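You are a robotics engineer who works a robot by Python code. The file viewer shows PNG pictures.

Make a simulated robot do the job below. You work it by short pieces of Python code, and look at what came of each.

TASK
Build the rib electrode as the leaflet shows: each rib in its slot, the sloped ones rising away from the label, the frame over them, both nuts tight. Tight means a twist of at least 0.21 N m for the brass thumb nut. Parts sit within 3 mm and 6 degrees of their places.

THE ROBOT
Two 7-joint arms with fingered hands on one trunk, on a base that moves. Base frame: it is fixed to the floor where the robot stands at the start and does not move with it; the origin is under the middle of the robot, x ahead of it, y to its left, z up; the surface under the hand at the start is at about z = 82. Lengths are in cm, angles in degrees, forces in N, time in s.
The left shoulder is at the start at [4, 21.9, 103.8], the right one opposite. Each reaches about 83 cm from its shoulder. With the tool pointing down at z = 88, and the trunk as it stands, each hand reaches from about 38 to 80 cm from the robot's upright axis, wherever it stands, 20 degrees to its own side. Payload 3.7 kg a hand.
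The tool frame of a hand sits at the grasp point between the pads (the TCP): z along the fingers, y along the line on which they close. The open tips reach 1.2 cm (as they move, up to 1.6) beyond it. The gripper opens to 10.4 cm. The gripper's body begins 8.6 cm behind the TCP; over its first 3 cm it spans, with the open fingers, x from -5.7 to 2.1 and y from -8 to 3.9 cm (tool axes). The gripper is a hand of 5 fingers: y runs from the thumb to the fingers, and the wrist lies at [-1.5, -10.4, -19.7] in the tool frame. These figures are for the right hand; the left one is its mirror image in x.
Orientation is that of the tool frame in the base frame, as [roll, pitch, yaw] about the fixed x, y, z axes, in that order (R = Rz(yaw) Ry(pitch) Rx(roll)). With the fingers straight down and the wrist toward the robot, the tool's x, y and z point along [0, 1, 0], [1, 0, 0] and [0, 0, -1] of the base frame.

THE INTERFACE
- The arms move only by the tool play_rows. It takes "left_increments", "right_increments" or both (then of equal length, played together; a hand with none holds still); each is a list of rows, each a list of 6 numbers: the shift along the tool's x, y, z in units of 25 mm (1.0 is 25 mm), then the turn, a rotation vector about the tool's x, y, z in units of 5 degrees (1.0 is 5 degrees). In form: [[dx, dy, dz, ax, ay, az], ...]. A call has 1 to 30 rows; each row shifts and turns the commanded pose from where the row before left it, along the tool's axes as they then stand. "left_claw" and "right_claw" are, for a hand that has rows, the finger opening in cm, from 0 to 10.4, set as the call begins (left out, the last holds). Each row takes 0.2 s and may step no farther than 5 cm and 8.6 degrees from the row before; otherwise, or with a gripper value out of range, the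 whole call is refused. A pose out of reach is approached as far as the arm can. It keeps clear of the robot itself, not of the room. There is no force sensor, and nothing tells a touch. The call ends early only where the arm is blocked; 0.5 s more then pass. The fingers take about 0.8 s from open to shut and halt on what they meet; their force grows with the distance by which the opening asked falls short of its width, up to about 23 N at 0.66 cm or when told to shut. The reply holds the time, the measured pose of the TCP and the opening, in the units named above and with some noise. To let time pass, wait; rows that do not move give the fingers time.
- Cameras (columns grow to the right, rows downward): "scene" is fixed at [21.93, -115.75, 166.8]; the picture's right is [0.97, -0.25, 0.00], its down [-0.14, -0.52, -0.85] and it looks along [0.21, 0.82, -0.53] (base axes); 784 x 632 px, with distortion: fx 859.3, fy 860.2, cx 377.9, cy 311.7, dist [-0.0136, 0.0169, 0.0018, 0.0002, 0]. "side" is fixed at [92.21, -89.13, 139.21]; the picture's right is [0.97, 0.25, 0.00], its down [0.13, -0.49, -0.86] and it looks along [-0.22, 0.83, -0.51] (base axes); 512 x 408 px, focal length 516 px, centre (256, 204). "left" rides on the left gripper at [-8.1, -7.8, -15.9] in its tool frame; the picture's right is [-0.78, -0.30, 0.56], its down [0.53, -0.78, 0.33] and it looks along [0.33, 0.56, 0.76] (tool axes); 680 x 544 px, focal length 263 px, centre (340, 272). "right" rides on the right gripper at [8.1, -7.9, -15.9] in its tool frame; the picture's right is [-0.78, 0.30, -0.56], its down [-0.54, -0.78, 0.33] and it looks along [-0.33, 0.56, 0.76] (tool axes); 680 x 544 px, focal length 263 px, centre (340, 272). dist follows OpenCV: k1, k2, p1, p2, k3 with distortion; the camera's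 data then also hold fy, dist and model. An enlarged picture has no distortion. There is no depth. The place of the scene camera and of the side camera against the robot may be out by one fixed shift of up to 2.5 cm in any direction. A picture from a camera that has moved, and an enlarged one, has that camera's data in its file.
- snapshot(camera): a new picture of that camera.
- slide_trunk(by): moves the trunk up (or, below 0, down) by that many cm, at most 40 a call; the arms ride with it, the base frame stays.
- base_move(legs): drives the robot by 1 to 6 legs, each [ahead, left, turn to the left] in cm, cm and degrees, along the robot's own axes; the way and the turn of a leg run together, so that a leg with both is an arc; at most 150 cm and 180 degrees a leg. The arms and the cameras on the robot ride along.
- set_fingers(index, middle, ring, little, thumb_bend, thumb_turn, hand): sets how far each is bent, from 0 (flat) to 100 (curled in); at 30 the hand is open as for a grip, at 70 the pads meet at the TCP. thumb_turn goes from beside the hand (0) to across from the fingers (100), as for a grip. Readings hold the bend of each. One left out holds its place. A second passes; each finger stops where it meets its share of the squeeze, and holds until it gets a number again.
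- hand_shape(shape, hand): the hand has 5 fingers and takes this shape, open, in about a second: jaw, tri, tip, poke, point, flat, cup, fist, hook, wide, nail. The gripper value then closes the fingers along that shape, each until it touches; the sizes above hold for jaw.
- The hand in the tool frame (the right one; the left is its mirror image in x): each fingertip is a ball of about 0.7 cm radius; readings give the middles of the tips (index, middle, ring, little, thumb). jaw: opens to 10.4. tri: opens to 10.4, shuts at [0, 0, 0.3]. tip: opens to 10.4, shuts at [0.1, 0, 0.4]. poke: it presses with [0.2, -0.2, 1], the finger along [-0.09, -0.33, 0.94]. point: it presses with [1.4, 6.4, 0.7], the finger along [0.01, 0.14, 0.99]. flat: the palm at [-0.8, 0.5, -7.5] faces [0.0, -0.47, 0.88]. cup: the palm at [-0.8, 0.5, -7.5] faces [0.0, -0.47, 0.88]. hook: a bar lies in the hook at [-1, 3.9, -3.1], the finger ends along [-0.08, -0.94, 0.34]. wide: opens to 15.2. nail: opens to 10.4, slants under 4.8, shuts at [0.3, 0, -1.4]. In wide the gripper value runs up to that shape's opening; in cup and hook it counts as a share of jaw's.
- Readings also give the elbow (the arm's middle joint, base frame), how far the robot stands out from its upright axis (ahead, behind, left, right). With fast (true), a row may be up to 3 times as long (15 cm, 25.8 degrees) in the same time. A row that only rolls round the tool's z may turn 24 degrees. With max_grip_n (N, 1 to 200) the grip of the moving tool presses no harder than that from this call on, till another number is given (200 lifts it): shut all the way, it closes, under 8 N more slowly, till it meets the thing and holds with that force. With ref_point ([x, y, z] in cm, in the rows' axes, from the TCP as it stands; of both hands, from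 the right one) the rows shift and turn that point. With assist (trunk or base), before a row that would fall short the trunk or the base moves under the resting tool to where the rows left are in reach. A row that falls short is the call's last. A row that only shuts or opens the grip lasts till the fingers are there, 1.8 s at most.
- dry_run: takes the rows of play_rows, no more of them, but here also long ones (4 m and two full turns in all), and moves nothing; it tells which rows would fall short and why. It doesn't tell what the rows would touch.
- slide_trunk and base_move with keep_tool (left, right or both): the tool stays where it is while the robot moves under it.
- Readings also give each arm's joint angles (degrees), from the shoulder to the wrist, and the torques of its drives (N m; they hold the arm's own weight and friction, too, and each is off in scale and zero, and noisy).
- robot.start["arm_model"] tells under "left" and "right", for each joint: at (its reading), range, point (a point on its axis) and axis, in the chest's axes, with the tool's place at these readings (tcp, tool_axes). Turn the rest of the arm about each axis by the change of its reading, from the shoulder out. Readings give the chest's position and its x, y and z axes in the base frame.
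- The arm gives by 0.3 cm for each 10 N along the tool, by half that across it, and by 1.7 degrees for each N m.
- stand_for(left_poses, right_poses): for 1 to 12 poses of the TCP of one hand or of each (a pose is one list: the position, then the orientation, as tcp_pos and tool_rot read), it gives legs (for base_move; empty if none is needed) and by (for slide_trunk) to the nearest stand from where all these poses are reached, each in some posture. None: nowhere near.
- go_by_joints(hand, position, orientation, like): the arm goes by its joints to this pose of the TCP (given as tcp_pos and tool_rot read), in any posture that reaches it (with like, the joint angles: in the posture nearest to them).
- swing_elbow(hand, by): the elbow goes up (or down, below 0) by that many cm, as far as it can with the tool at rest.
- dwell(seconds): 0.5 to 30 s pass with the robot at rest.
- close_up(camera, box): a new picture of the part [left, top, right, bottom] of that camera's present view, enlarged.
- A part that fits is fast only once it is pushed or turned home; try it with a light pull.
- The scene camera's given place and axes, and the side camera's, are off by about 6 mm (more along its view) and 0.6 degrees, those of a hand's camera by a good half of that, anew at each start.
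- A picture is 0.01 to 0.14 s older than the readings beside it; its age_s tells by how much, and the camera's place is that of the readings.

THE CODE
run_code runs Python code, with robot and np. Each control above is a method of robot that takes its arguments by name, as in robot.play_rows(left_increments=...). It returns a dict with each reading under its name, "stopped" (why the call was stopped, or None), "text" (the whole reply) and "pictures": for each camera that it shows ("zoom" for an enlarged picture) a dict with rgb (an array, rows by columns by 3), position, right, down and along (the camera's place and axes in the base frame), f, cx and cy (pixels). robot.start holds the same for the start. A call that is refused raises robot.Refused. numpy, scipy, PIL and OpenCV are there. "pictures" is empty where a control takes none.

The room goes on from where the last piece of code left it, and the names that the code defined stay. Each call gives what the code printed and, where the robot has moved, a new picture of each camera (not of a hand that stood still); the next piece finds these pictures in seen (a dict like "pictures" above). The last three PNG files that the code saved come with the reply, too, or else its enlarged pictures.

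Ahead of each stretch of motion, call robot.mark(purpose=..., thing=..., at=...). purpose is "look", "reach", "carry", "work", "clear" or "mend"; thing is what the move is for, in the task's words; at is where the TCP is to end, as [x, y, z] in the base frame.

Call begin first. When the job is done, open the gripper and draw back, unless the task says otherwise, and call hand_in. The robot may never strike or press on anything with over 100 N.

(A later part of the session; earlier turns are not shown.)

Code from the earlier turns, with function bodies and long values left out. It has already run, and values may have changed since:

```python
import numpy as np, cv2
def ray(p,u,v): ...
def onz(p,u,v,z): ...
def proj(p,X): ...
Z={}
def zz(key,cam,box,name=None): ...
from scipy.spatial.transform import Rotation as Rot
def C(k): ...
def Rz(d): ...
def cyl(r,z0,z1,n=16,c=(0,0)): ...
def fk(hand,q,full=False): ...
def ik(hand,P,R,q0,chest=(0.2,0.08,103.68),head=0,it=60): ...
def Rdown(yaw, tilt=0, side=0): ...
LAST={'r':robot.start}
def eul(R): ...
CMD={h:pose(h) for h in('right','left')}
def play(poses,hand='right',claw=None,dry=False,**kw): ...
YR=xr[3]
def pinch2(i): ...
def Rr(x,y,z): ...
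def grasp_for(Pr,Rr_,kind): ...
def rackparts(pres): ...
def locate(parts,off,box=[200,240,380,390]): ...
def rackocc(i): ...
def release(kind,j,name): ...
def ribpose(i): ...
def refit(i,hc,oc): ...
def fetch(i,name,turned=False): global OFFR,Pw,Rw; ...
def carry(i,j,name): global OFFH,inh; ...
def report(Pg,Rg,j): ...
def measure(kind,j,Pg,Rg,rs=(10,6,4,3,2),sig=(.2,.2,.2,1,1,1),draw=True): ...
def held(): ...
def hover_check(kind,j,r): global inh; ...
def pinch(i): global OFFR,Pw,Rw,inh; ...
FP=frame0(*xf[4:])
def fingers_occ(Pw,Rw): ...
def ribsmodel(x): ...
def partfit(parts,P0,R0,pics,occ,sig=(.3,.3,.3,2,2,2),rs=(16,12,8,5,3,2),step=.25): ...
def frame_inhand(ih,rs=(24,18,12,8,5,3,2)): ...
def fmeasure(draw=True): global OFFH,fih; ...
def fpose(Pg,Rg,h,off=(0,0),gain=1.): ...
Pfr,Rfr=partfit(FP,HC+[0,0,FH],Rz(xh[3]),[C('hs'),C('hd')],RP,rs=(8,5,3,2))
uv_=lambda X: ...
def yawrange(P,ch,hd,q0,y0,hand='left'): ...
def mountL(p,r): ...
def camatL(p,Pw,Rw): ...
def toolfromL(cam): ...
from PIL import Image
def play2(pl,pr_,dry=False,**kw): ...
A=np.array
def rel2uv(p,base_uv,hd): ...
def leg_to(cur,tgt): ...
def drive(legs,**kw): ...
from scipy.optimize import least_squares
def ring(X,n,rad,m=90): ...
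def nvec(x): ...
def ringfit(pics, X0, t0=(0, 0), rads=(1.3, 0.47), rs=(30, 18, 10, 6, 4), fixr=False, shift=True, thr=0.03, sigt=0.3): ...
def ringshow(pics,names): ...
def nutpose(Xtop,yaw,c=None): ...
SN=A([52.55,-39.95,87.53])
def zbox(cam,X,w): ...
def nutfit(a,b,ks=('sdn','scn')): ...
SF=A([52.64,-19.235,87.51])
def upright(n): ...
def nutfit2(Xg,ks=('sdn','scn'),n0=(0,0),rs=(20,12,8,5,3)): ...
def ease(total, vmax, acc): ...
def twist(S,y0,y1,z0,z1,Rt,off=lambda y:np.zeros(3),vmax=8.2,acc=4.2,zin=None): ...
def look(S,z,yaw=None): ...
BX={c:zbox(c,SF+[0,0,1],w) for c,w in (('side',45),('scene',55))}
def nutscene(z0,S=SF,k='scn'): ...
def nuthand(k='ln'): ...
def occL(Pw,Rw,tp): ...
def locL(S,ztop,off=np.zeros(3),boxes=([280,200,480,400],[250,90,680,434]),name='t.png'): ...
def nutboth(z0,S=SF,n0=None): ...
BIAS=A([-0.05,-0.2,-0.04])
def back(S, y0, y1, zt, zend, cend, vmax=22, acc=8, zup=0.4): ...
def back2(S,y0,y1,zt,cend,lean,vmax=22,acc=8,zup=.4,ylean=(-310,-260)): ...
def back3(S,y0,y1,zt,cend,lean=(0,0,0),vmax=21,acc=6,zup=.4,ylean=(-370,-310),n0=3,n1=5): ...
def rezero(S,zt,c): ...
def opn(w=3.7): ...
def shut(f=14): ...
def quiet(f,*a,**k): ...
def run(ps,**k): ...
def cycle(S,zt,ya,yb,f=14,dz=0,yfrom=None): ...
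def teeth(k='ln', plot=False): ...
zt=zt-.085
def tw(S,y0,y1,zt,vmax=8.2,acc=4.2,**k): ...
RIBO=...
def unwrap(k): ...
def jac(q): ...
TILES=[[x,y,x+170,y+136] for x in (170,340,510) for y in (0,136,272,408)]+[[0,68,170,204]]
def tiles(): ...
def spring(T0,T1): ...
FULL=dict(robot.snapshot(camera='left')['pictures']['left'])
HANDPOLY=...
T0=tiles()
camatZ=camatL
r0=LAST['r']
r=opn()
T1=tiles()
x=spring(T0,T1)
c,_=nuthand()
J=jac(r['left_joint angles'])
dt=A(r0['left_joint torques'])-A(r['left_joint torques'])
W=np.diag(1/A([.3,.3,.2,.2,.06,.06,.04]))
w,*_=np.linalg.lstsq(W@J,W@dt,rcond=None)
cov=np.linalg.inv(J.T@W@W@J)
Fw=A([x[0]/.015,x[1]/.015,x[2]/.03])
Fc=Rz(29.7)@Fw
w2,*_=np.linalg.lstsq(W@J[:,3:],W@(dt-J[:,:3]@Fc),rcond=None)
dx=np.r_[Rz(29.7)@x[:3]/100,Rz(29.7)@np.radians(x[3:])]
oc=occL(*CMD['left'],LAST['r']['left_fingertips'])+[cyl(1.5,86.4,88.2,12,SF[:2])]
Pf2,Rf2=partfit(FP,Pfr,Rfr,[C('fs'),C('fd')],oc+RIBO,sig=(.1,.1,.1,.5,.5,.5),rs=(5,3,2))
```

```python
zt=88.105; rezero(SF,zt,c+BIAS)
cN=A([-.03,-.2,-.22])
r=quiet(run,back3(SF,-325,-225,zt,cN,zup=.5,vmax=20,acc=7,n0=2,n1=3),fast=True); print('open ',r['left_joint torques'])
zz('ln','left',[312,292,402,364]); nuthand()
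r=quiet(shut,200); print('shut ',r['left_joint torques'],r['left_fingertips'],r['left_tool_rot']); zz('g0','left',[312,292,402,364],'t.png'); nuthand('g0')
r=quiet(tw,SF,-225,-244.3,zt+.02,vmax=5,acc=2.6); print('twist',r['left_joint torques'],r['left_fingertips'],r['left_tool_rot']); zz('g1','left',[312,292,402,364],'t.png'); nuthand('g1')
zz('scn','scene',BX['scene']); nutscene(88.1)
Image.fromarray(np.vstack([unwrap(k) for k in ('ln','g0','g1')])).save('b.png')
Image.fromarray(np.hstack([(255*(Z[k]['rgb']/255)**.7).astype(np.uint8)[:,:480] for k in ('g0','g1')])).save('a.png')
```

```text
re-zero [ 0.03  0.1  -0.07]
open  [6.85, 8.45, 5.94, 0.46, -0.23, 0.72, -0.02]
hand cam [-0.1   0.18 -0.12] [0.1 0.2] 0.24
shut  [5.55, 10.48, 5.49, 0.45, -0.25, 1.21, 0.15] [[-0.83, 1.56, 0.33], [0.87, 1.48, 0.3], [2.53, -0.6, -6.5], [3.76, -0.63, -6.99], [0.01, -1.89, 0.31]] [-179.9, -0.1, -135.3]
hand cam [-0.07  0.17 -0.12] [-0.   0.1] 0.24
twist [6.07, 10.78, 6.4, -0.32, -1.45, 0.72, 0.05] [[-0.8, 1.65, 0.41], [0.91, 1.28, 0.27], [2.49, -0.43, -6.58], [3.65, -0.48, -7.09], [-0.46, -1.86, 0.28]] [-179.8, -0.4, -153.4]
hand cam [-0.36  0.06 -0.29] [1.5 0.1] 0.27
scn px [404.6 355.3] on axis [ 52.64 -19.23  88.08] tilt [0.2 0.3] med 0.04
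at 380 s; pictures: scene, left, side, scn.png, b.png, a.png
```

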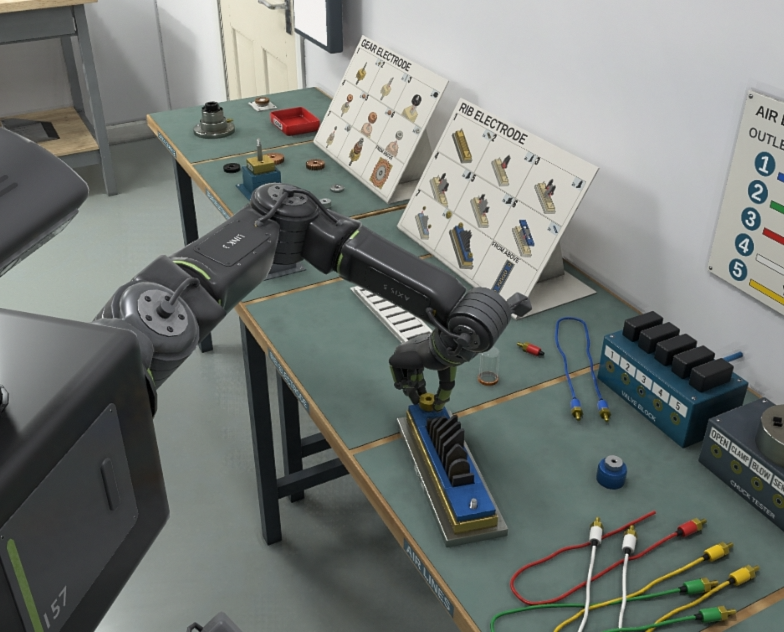

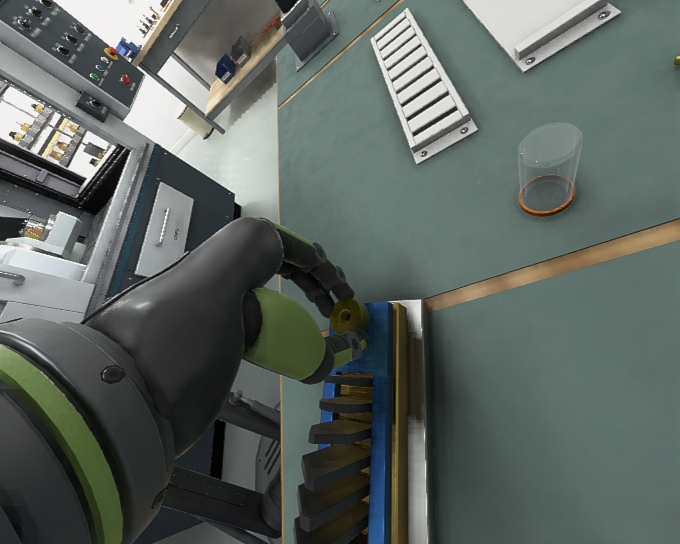

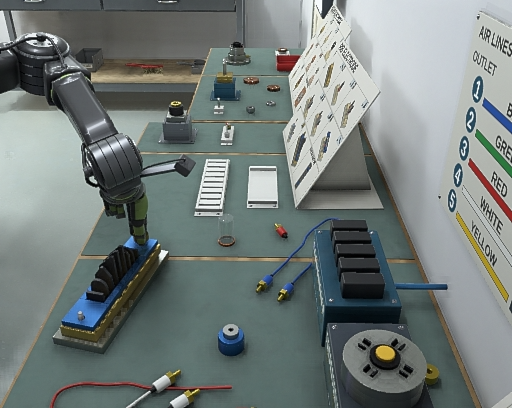

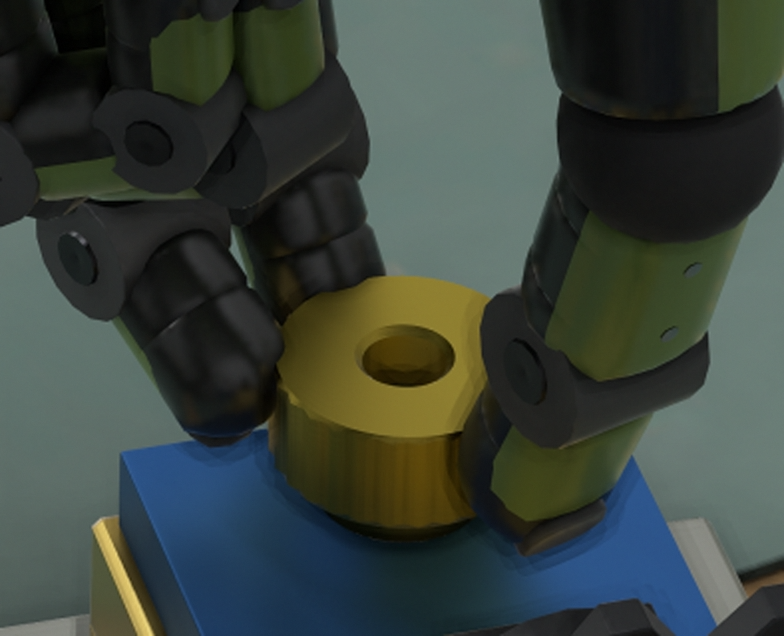

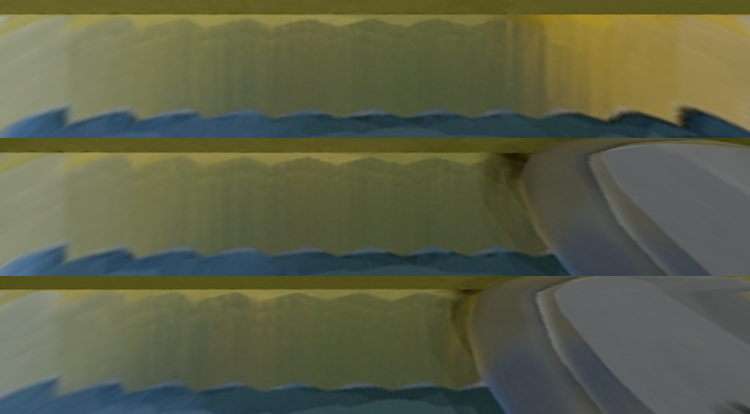

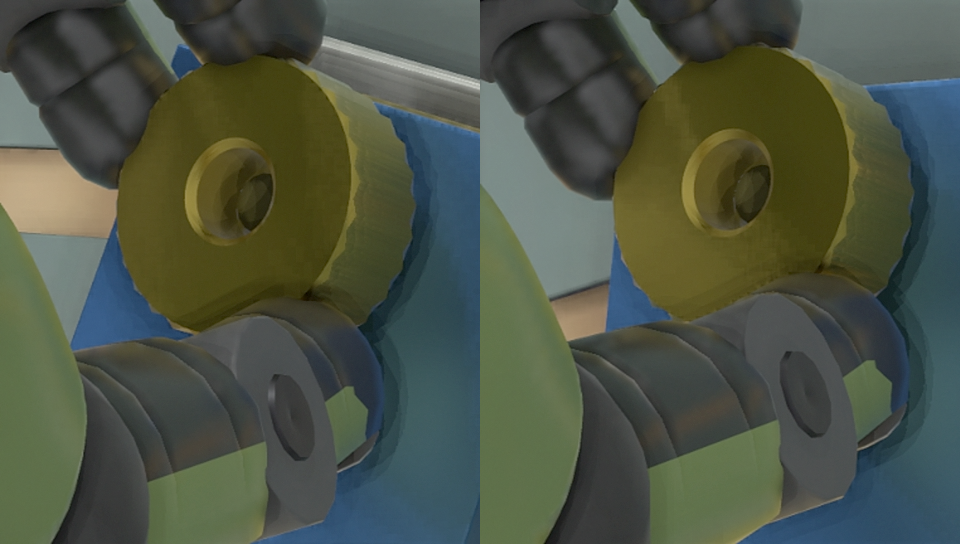

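```python
r=quiet(tw,SF,-244.3,-263.6,zt+.02,vmax=5,acc=2.6); print('twist',r['left_joint torques'],r['left_fingertips'],r['left_tool_rot'],r['left_tcp_pos'],CMD['left'][0]); zz('g2','left',[312,292,402,364],'t.png'); nuthand('g2')
zz('scn','scene',BX['scene']); nutscene(88.1)
Image.fromarray(np.vstack([unwrap(k) for k in ('g0','g1','g2')])).save('b.png')
Image.fromarray(np.hstack([(255*(Z[k]['rgb']/255)**.7).astype(np.uint8)[:,:480] for k in ('g0','g1','g2')])).save('a.png')
```

```text
twist [5.8, 10.15, 6.75, -0.79, -1.79, 0.54, 0.02] [[-0.8, 1.65, 0.41], [0.93, 1.42, 0.32], [2.62, -0.42, -6.6], [3.65, -0.48, -7.09], [-0.19, -1.93, 0.28]] [180.0, -0.3, -172.7] [52.24, -19.15, 88.09] [ 52.59 -19.04  87.88]
hand cam [-0.26  0.14 -0.16] [0.4 0.6] 0.29
scn px [405. 356.] on axis [ 52.65 -19.23  88.08] tilt [ 0.8 -0. ] med 0.36
at 381 s; pictures: scene, left, side, scn.png, b.png, a.png
```

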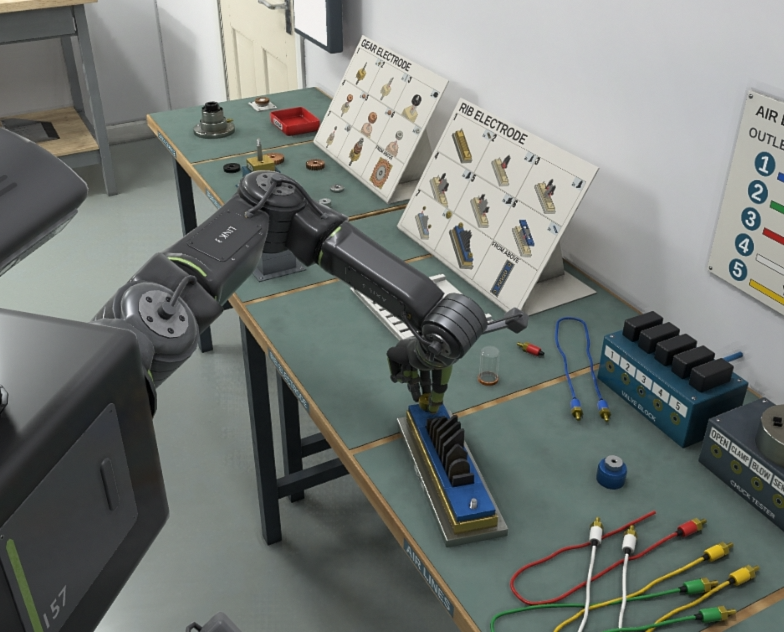

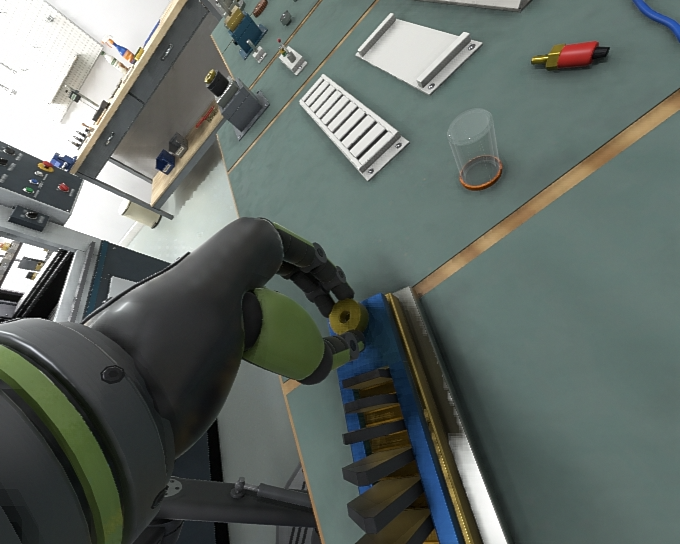

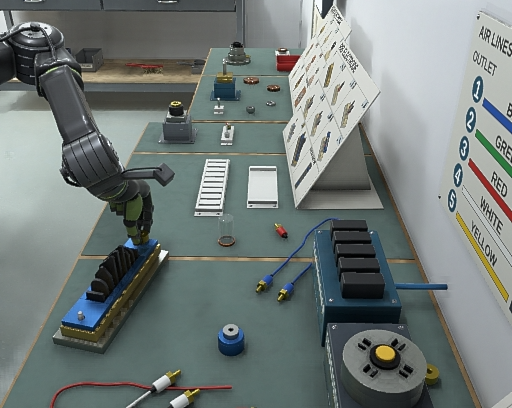

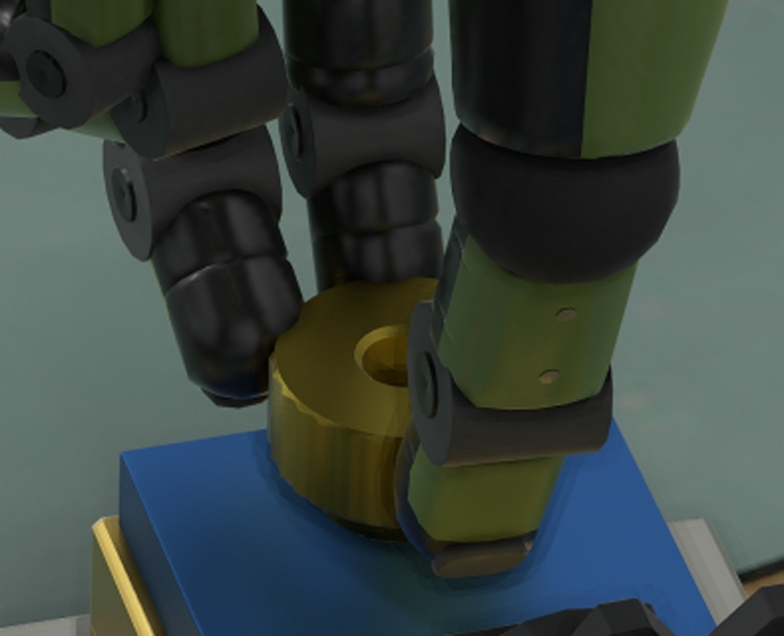

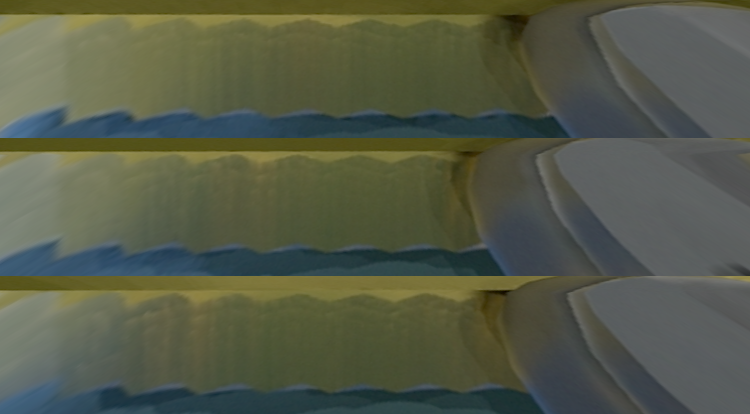

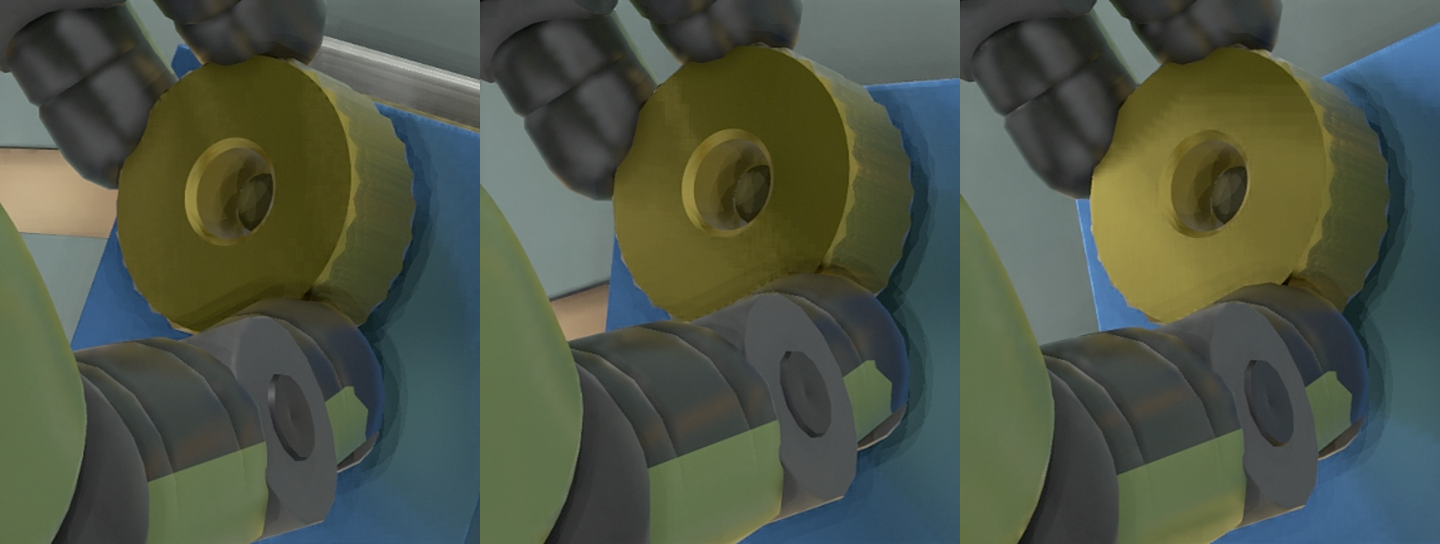

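```python
r=quiet(tw,SF,-263.6,-268.6,zt+.02,vmax=3,acc=2.6); print('twist',r['left_joint torques'],r['left_fingertips'],r['left_tool_rot'],r['left_tcp_pos'],CMD['left'][0]); zz('g3','left',[312,292,402,364],'t.png'); nuthand('g3')
Z['scn2']=Z['scn']; zz('scn','scene',BX['scene'],'t.png'); nutscene(88.1)
Image.fromarray(np.vstack([unwrap(k) for k in ('g0','g1','g2','g3')])).save('b.png')
Image.fromarray(np.hstack([(255*(Z[k]['rgb']/255)**.7).astype(np.uint8)[:,:480] for k in ('g1','g2','g3')])).save('a.png')
Image.fromarray(np.hstack([cv2.resize((255*(Z[k]['rgb']/255)**.7).astype(np.uint8)[260:560,240:480],None,fx=2.5,fy=2.5,interpolation=cv2.INTER_CUBIC) for k in ('scn2','scn')])).save('c.png')
```

```text
twist [7.25, 6.07, 7.96, 1.25, -0.56, -1.04, 0.12] [[-0.95, 1.34, 0.32], [0.95, 0.88, 0.23], [2.53, -0.38, -6.57], [3.65, -0.48, -7.09], [1.12, 0.17, -0.56]] [179.6, -0.5, -178.1] [52.11, -18.66, 88.06] [ 52.61 -19.04  87.88]
hand cam [-0.06 -0.02  0.03] [-1.9 13.4] 0.77
scn px [404.5 355.6] on axis [ 52.64 -19.23  88.08] tilt [0.1 0.3] med 0.17
at 382 s; pictures: scene, left, side, b.png, a.png, c.png
```

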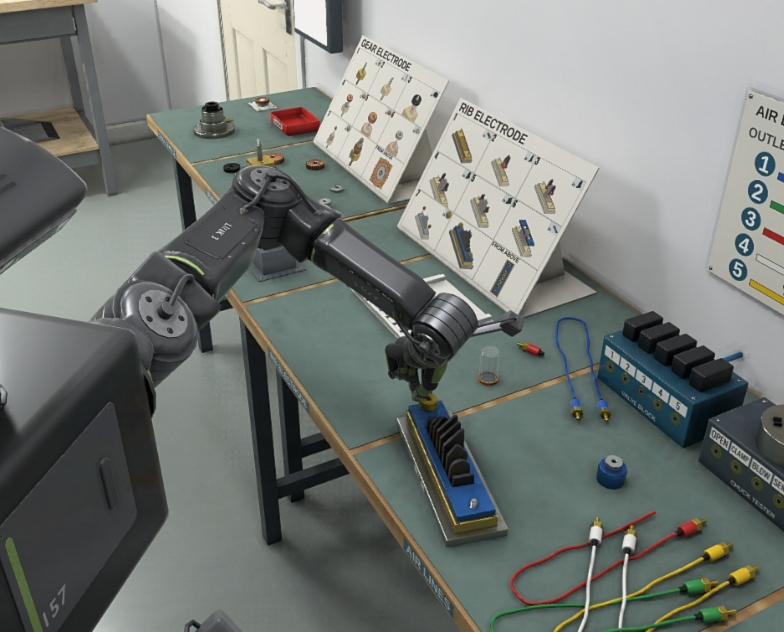

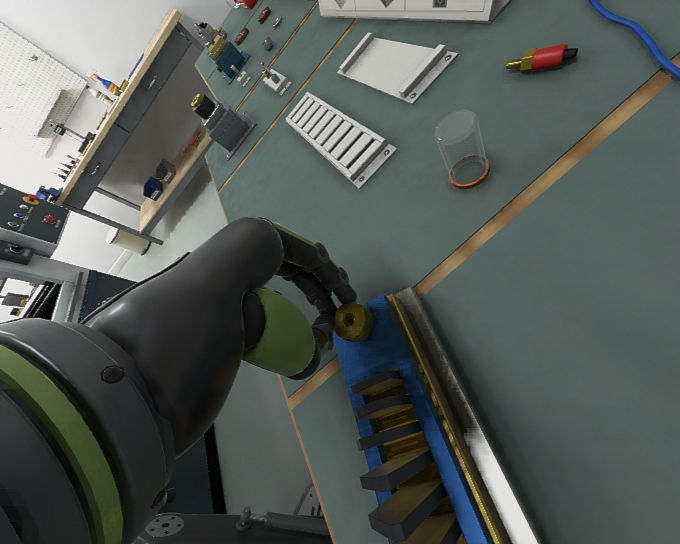

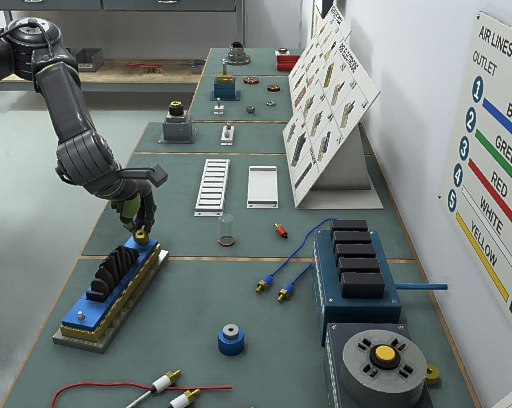

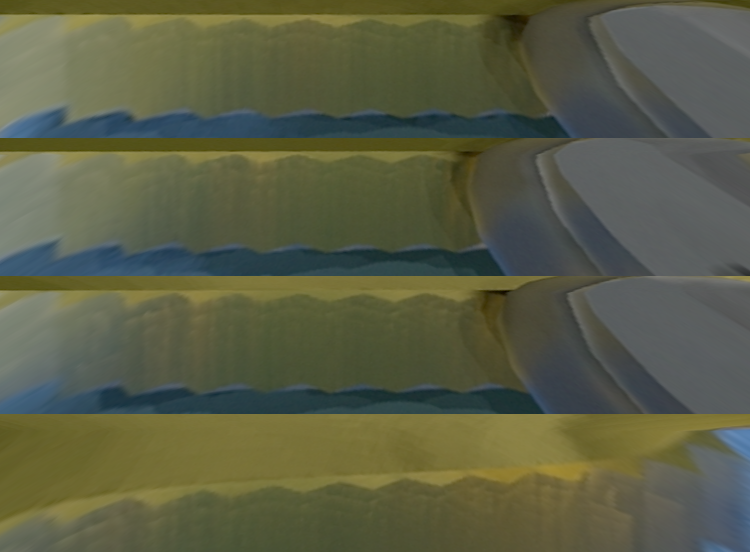

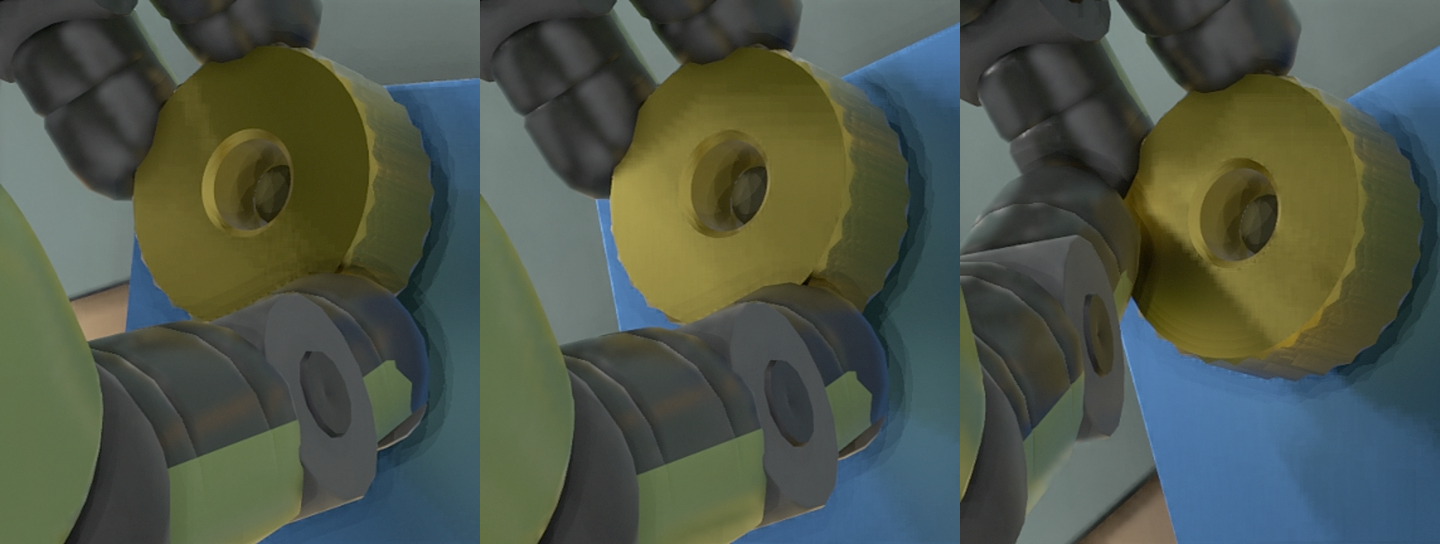

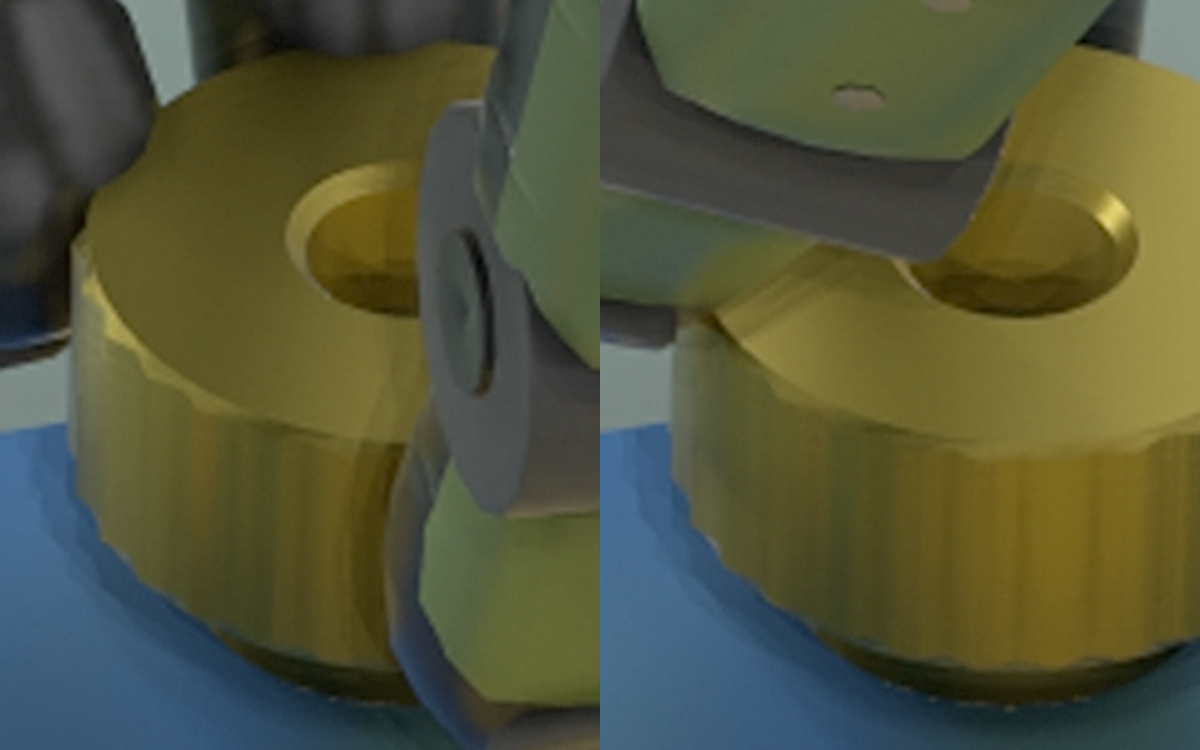

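```python
robot.mark(purpose='clear',thing='first brass thumb nut',at=[52.6,-19.0,90.5])
Pc,Rc=CMD['left']
r=play([(Pc+[0,0,z],Rc) for z in (.7,1.5,2.2,2.6)],hand='left',claw=4.2)
print(r['left_joint torques'],r['left_fingertips'])
J=jac(r['left_joint angles']); dt=A([5.8,10.15,6.75,-0.79,-1.79,0.54,0.02])-A(r['left_joint torques'])
W=np.diag(1/A([.8,.8,.6,.5,.12,.12,.05])); Pri=np.diag(1/A([20,20,10,.15,.15,2])**2)
cov=np.linalg.inv(J.T@W@W@J+Pri); w=cov@J.T@W@W@dt; print('F,M',w,'sd',np.sqrt(np.diag(cov)),'res',J@w-dt)
print('F tool',Rc.T@Rz(-29.7)@w[:3])
zz('scn','scene',BX['scene'],'a.png'); zz('sdn','side',BX['side'],'b.png'); nutscene(88.1); nutscene(88.1,k='sdn')
zz('stN6','scene',zbox('scene',SN-[0,0,.5],20),'c.png')
```

```text
left t 383.1 [52.65, -19.08, 90.54] [-179.9, -0.3, -178.6] w 4.25 q [48.7, 94.3, -63.3, 111.9, -116.2, 104.2, -40.0] stopped None
  rows 4 meas-cmd [ 0.04 -0.04  0.06] [-0.11  0.3   0.  ]
[4.62, 9.15, 6.01, 0.55, -0.44, 0.62, 0.03] [[-0.83, 2.73, 0.42], [0.87, 2.79, 0.43], [2.48, -0.71, -5.54], [3.57, -0.83, -6.23], [0.08, -2.99, 0.27]]
F,M [ 2.05  5.26  1.22  0.01  0.02 -0.27] sd [0.88 1.01 1.53 0.14 0.15 0.1 ] res [-0.38  0.38  0.15  0.06  0.01 -0.02  0.  ]
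F tool [-4.47  3.44 -1.22]
scn px [405.3 355.1] on axis [ 52.65 -19.23  88.08] tilt [0.1 0.3] med 0.2
sdn px [268.3 224.6] on axis [ 52.63 -19.24  88.13] tilt [ 0.2 -0. ] med 0.04
at 383 s; pictures: scene, left, side, a.png, b.png, c.png
```

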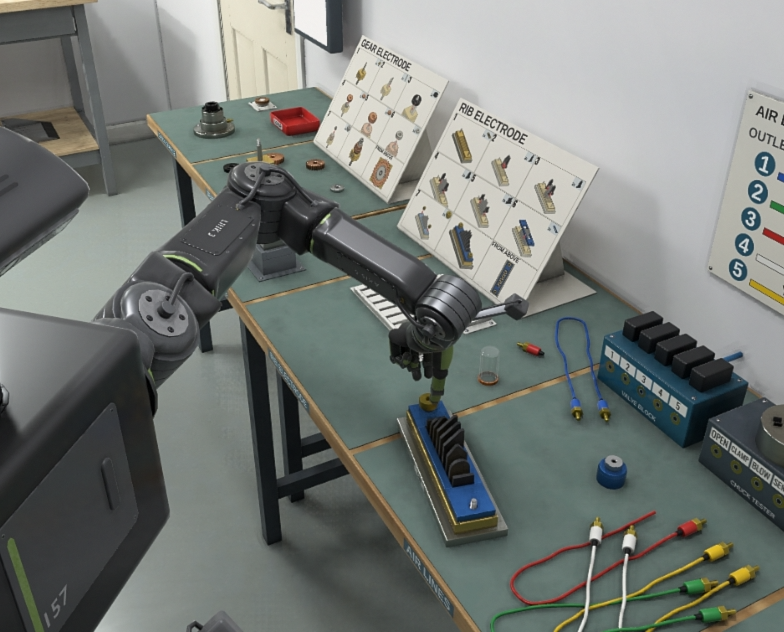

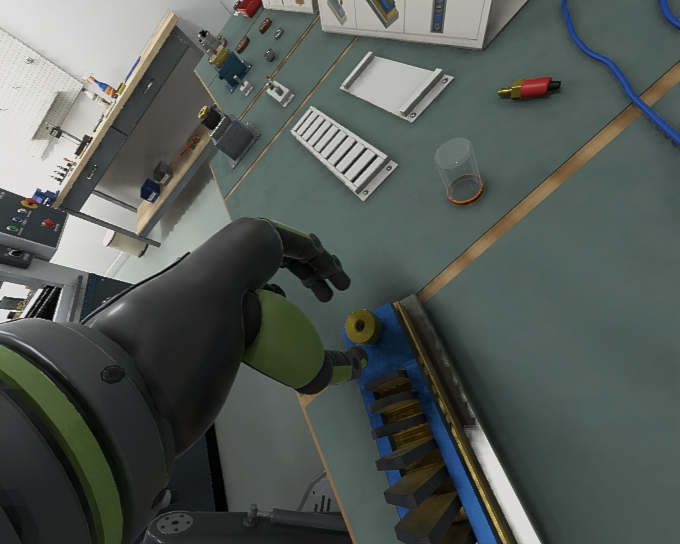

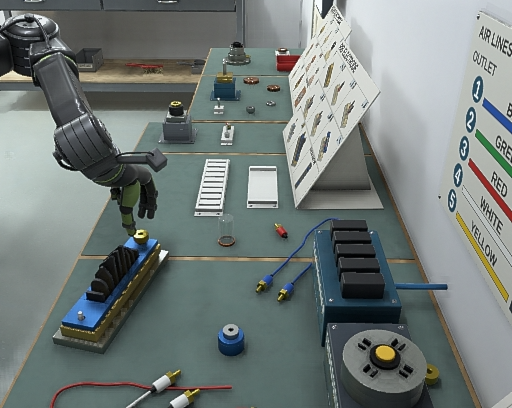

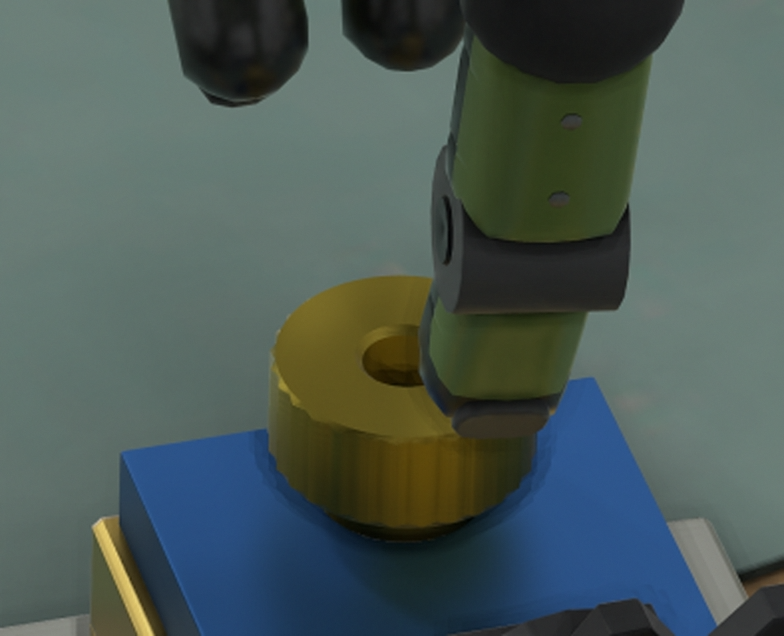

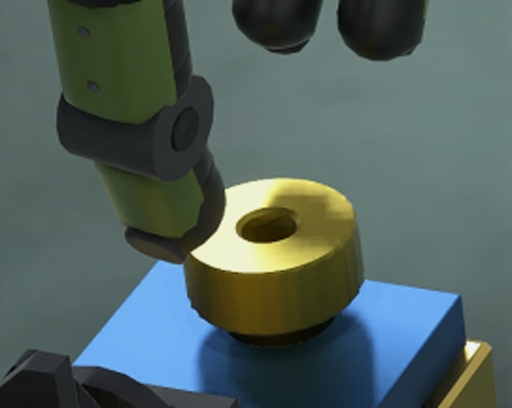

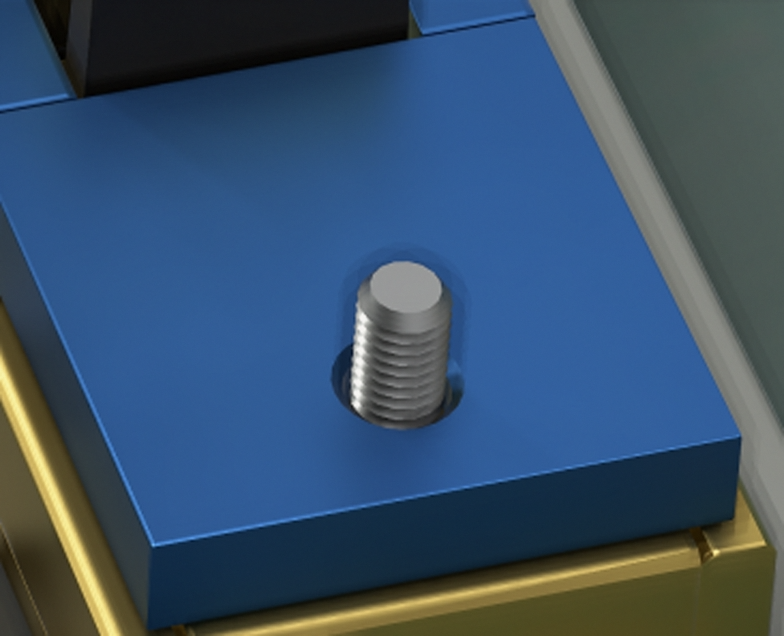

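```python
c1=camatL(FULL,A([52.56,-19.43,88.3]),Rdown(-135))
c2=camatL(FULL,A([52.86,-19.55,88.48]),Rot.from_euler('xyz',[177.0,3.7,-20.2],degrees=True).as_matrix())
for nm,c_,px in (('can',c1,(72,187)),('can',c2,(163,66)),('cyl',c1,(108,114)),('cyl',c1,(126,75)),('corner',c1,(88,188)),('corner',c1,(168,27)),('back',c1,(50,220))):
    o,d=ray(c_,*px); vv=A([-0.235,0.972,0])
    print(nm,'on z96.5',uv_(onz(c_,*px,96.5)),'on v-116',uv_(o+d*(-116-o@vv)/(d@vv)),'on v-130',uv_(o+d*(-130-o@vv)/(d@vv)))
o,d=ray(c1,2,155); print([uv_(o+d*(v-o@vv)/(d@vv)) for v in (-120,-130,-140)])
N2=A([103.33,-34.94,83.93])
zz('n2d','side',zbox('side',N2,60),'a.png'); zz('tst','side',[290,250,490,408],'b.png'); zz('rr','right',[0,0,680,544],'c.png')
print(proj(C('n2d'),N2))
```

```text
can on z96.5 [   9.78 -141.2    96.5 ] on v-116 [  17.95 -116.01   98.1 ] on v-130 [  13.41 -130.01   97.21]
can on z96.5 [   8.2  -148.92   96.5 ] on v-116 [  17.8  -116.01   98.53] on v-130 [  13.72 -130.01   97.67]
cyl on z96.5 [ -28.69 -154.25   96.5 ] on v-116 [  -6.51 -116.     98.7 ] on v-130 [ -14.63 -129.99   97.89]
cyl on z96.5 [ -61.45 -170.44   96.5 ] on v-116 [ -21.41 -115.99   99.29] on v-130 [ -31.7  -129.98   98.57]
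corner on z96.5 [  20.57 -103.77   96.5 ] on v-116 [  16.4  -116.01   95.37] on v-130 [  11.64 -130.     94.08]
corner on z96.5 [ -43.44 -111.12   96.5 ] on v-116 [ -48.38 -115.98   96.09] on v-130 [ -62.62 -129.97   94.9 ]
back on z96.5 [  19.52 -155.23   96.5 ] on v-116 [  28.08 -116.01   98.74] on v-130 [  25.02 -130.01   97.94]
[array([  16.28, -120.01,  110.42]), array([  13.  , -130.01,  111.04]), array([   9.72, -140.  ,  111.67])]
[260.01 211.72]
at 383 s; pictures: a.png, b.png, c.png
```

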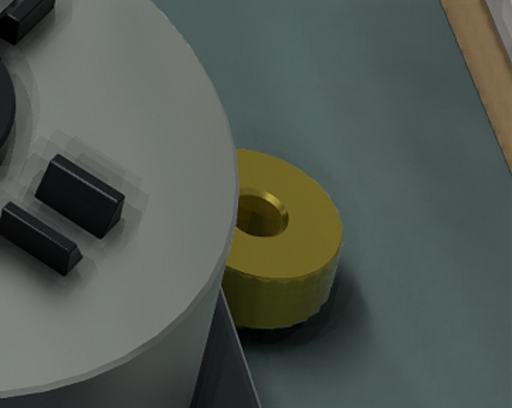

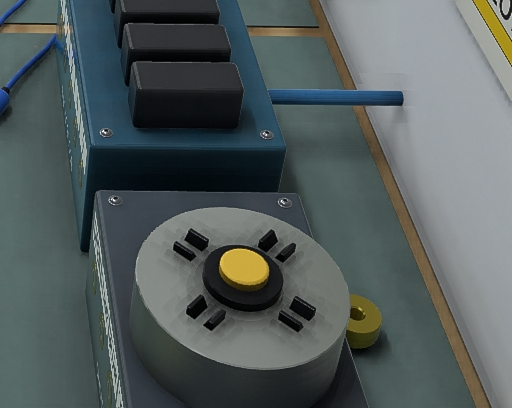

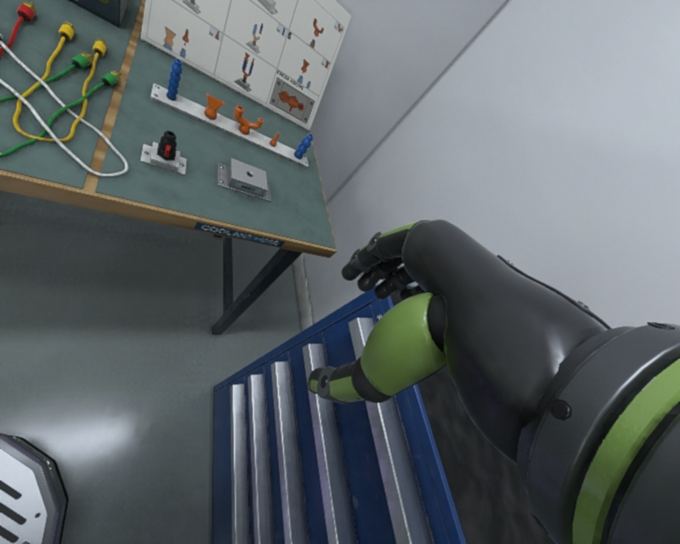

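```python
def handballs(w=4.0):
    t=w/2+.8; f=w/2+.75; S=[]
    def cap(a,b,ra,rb):
        for s in np.linspace(0,1,6): S.append(np.r_[A(a)*(1-s)+A(b)*s,ra*(1-s)+rb*s])
    cap([0,-t,.3],[0,-t-.9,-1.5],.8,1.); cap([0,-t-.9,-1.5],[0,-t-1.4,-4.6],1.,1.15); cap([0,-t-1.4,-4.6],[0,-3.6,-9],1.4,2.1)
    for x in (-.9,.9):
        cap([x,f,.4],[x*1.1,f+1,-1],.8,.95); cap([x*1.1,f+1,-1],[x*1.2,f+1.6,-3.2],.95,1.); cap([x*1.2,f+1.6,-3.2],[x*1.2,2,-8],1.,1.2)
    cap([2.7,3.3,-3.2],[2.7,1.6,-8],1.,1.1); cap([2.7,3.3,-3.2],[2.6,.5,-3],1,.9); cap([4.4,2.4,-4.2],[4.6,.9,-8.5],1.,1.2); cap([4.4,2.4,-4.2],[4.2,0,-4.2],1,.9)
    cap([4.2,.5,-9],[3,-4,-13],1.6,2.2); cap([-.6,1.5,-9],[0,-4,-13],1.7,2.4); cap([1.5,-4,-13],[1.5,-7,-16],3.2,3.8); cap([1.5,-7,-16],[1.5,-10.4,-19.7],4,5.5)
    cap([-8.1,-7.8,-15.9],[-8.1,-8.5,-17],2.6,2.6)
    return A(S)
BOX={'tester':([78,-74.8,82],[88.7,-55.4,90]),'valve':([78,-52.3,82],[88.7,-33,90.5]),'sol':([80,-51,82],[86,-34,93.4]),'chuck':([78.5,-69.8,82],[88.1,-60.2,94.6]),'wall':([100,-200,0],[120,100,200]),'pipe':([88,-43.5,85],[101,-42.3,87])}
def clear(P,R,w=4.0):
    S=handballs(w); X=(S[:,:3]@R.T+P)@Rz(YR); out={}
    for k,(lo,hi) in BOX.items():
        d=np.linalg.norm(np.maximum(0,np.maximum(A(lo)-X,X-A(hi))),axis=1)-S[:,3]; out[k]=round(float(d.min()),1)
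    return out
PG2=A([N2[0],N2[1],83.72])
for yr in (5,10,15,20,25):
    for sd in (0,3,6):
        R=Rdown(YR-90+yr,0,sd); P=N2-R@A([0,-.2,-.2]); print(yr,sd,clear(P,R),np.round(uv_(P+R@A([1.5,-10.4,-19.7])),1))
def xy(u,v): return (Rz(YR)@A([u,v,0]))[:2]
qs=[11.1,115.7,-65.2,93.0,5.8,39.3,71.0]
for (u,v,hd) in ((15,-61.6,-30),(13,-58,-40),(14,-56,-46),(12,-56,-46),(15,-58,-35)):
  for yr,sd in ((15,0),(15,3),(20,3)):
    R=Rdown(YR-90+yr,0,sd); P=N2-R@A([0,-.2,-.2]); ch=np.r_[xy(u,v),116.9]
    q,e,ea,el=ik('left',P,R,[50,80,-60,60,0,30,60],chest=ch,head=hd); print(u,v,hd,yr,sd,np.round(q),round(e,2),np.round(uv_(el)))
```

```text
5 0 {'tester': 1.6, 'valve': 2.2, 'sol': 3.6, 'chuck': 2.0, 'wall': 1.7, 'pipe': 9.5} [ 92.8 -48.  103.4]
5 3 {'tester': 1.2, 'valve': 1.9, 'sol': 3.2, 'chuck': 1.5, 'wall': 2.4, 'pipe': 9.5} [ 91.8 -48.1 103.5]
5 6 {'tester': 0.9, 'valve': 1.7, 'sol': 2.7, 'chuck': 1.0, 'wall': 2.6, 'pipe': 9.5} [ 90.8 -48.2 103.5]
10 0 {'tester': 1.3, 'valve': 1.9, 'sol': 3.7, 'chuck': 2.1, 'wall': 1.9, 'pipe': 9.5} [ 91.9 -48.  103.4]
10 3 {'tester': 0.9, 'valve': 1.7, 'sol': 3.3, 'chuck': 1.6, 'wall': 2.2, 'pipe': 9.6} [ 90.9 -48.2 103.5]
10 6 {'tester': 0.6, 'valve': 1.5, 'sol': 2.9, 'chuck': 1.1, 'wall': 2.5, 'pipe': 9.6} [ 89.9 -48.3 103.5]
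15 0 {'tester': 1.0, 'valve': 1.8, 'sol': 4.0, 'chuck': 2.1, 'wall': 1.9, 'pipe': 9.6} [ 91.  -48.  103.4]
15 3 {'tester': 0.6, 'valve': 1.6, 'sol': 3.6, 'chuck': 1.6, 'wall': 2.1, 'pipe': 9.7} [ 90.  -48.3 103.5]
15 6 {'tester': 0.3, 'valve': 1.4, 'sol': 3.2, 'chuck': 1.1, 'wall': 2.3, 'pipe': 9.7} [ 89.  -48.6 103.5]
20 0 {'tester': 0.6, 'valve': 1.6, 'sol': 4.3, 'chuck': 2.2, 'wall': 1.8, 'pipe': 9.7} [ 90.1 -48.2 103.4]
20 3 {'tester': 0.3, 'valve': 1.5, 'sol': 3.8, 'chuck': 1.7, 'wall': 2.0, 'pipe': 9.8} [ 89.2 -48.5 103.5]
20 6 {'tester': -0.0, 'valve': 1.4, 'sol': 3.5, 'chuck': 1.2, 'wall': 2.2, 'pipe': 9.9} [ 88.2 -48.9 103.5]
25 0 {'tester': 0.3, 'valve': 1.5, 'sol': 3.9, 'chuck': 2.2, 'wall': 1.7, 'pipe': 9.8} [ 89.2 -48.4 103.4]
25 3 {'tester': -0.0, 'valve': 1.5, 'sol': 3.5, 'chuck': 1.7, 'wall': 1.9, 'pipe': 9.9} [ 88.3 -48.8 103.5]
25 6 {'tester': -0.3, 'valve': 1.5, 'sol': 3.2, 'chuck': 1.1, 'wall': 2.1, 'pipe': 10.0} [ 87.4 -49.3 103.5]
15 -61.6 -30 15 0 [ 68.  58. -79.  32. -54.  60. 108.] 0.0 [ 63. -42. 110.]
15 -61.6 -30 15 3 [ 67.  61. -79.  40. -55.  55. 110.] 0.0 [ 63. -40. 111.]
15 -61.6 -30 20 3 [ 68.  63. -82.  45. -56.  50. 118.] 0.0 [ 63. -39. 111.]
13 -58 -40 15 0 [ 63.  67. -77.  32. -49.  59. 107.] 0.0 [ 63. -42. 111.]
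13 -58 -40 15 3 [ 62.  70. -77.  40. -50.  53. 109.] 0.0 [ 63. -40. 111.]
13 -58 -40 20 3 [ 62.  73. -80.  45. -52.  48. 117.] 0.0 [ 63. -39. 112.]
14 -56 -46 15 0 [ 54.  79. -75.  45. -44.  52. 111.] 0.0 [ 65. -39. 113.]
14 -56 -46 15 3 [ 52.  81. -74.  51. -45.  47. 112.] 0.0 [ 64. -38. 113.]
14 -56 -46 20 3 [ 52.  83. -75.  55. -48.  42. 119.] 0.0 [ 64. -37. 114.]
12 -56 -46 15 0 [ 58.  72. -75.  32. -44.  58. 106.] 0.0 [ 63. -42. 111.]
12 -56 -46 15 3 [ 56.  76. -75.  39. -45.  53. 108.] 0.0 [ 63. -40. 112.]
12 -56 -46 20 3 [ 56.  78. -76.  45. -47.  47. 115.] 0.0 [ 63. -39. 113.]
15 -58 -35 15 0 [ 66.  64. -80.  40. -53.  55. 113.] 0.0 [ 64. -39. 111.]
15 -58 -35 15 3 [ 66.  67. -80.  46. -55.  51. 115.] 0.0 [ 64. -37. 111.]
15 -58 -35 20 3 [ 67.  69. -84.  51. -56.  46. 122.] 0.0 [ 64. -37. 112.]
at 383 s; pictures: none, as the robot has not moved
```

```python
c3=camatL(FULL,A([52.47,-19.2,88.0]),Rdown(-170))
for px in ((70,157),(143,52)):
    o,d=ray(c3,*px); fw=Rz(-29.7)@A([1,0,0]); b=A([.57,-54.27,0])
    print([np.round(Rz(29.7)@(o+d*((xf-(o-b)@fw)/(d@fw))-b),1) for xf in (6,9,12)])
YG=YR-90+8; RG2=Rdown(YG,0,1.0); PG2=N2-RG2@A([0,-.2,-.2]); print(PG2,clear(PG2,RG2,3.9))
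Cst=(*xy(15,-58),-35)
pre=Rz(35)@(np.r_[xy(78,-56),104]-[Cst[0],Cst[1],0]); Pp=A([.57,-54.27,0])+Rz(-29.7)@pre; yp=YG+35-29.7; print(Pp,yp)
robot.mark(purpose='reach',thing='second brass thumb nut',at=[float(v) for v in np.round(PG2,1)])
P0,R0=CMD['left']; an=ease(yp+268.6,15,4); n=len(an); ps=[]
for i,a in enumerate(an):
    s=(i+1)/n; sz=np.sin(min(1,s*1.25)*np.pi/2)**1.6; u=np.clip((s-.25)/.75,0,1); sx=u*u*(3-2*u)
    ps.append((np.r_[P0[:2]+(Pp-P0)[:2]*sx,P0[2]+(Pp[2]-P0[2])*sz],Rdown(-268.6+a)))
print(len(ps),[np.round(p,1).tolist() for p,_ in ps[:8]])
r=run(ps,fast=True,claw=3.9); print(r['left_elbow'],r['stands out'])
```

```text
[array([  6. , -26.5, 100.9]), array([  9. , -14. , 101.3]), array([ 12. ,  -1.5, 101.7])]
[array([  6. ,  31.5, 102. ]), array([  9. ,  36.3, 102.2]), array([ 12. ,  41. , 102.5])]
[103.41 -35.12  83.73] {'tester': 1.3, 'valve': 2.0, 'sol': 3.6, 'chuck': 1.9, 'wall': 2.0, 'pipe': 9.6}
[ 59.52 -31.95 104.  ] -63.08109623008785
17 [[52.6, -19.0, 90.9], [52.6, -19.0, 91.8], [52.6, -19.0, 92.9], [52.6, -19.0, 94.2], [52.7, -19.2, 95.6], [53.0, -19.7, 97.1], [53.4, -20.6, 98.5], [54.0, -21.7, 99.9]]
left t 388.8 [59.54, -31.83, 104.08] [179.8, 0.1, 27.0] w 3.98 q [-2.0, 128.6, -28.0, 94.9, -8.8, 44.0, 107.6] stopped None
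  rows 17 meas-cmd [0.02 0.12 0.08] [-0.22 -0.    0.08]
[29.7, -16.42, 135.71] [49.9, 34.0, 61.6, 56.0]
at 389 s; pictures: scene, left, side
```

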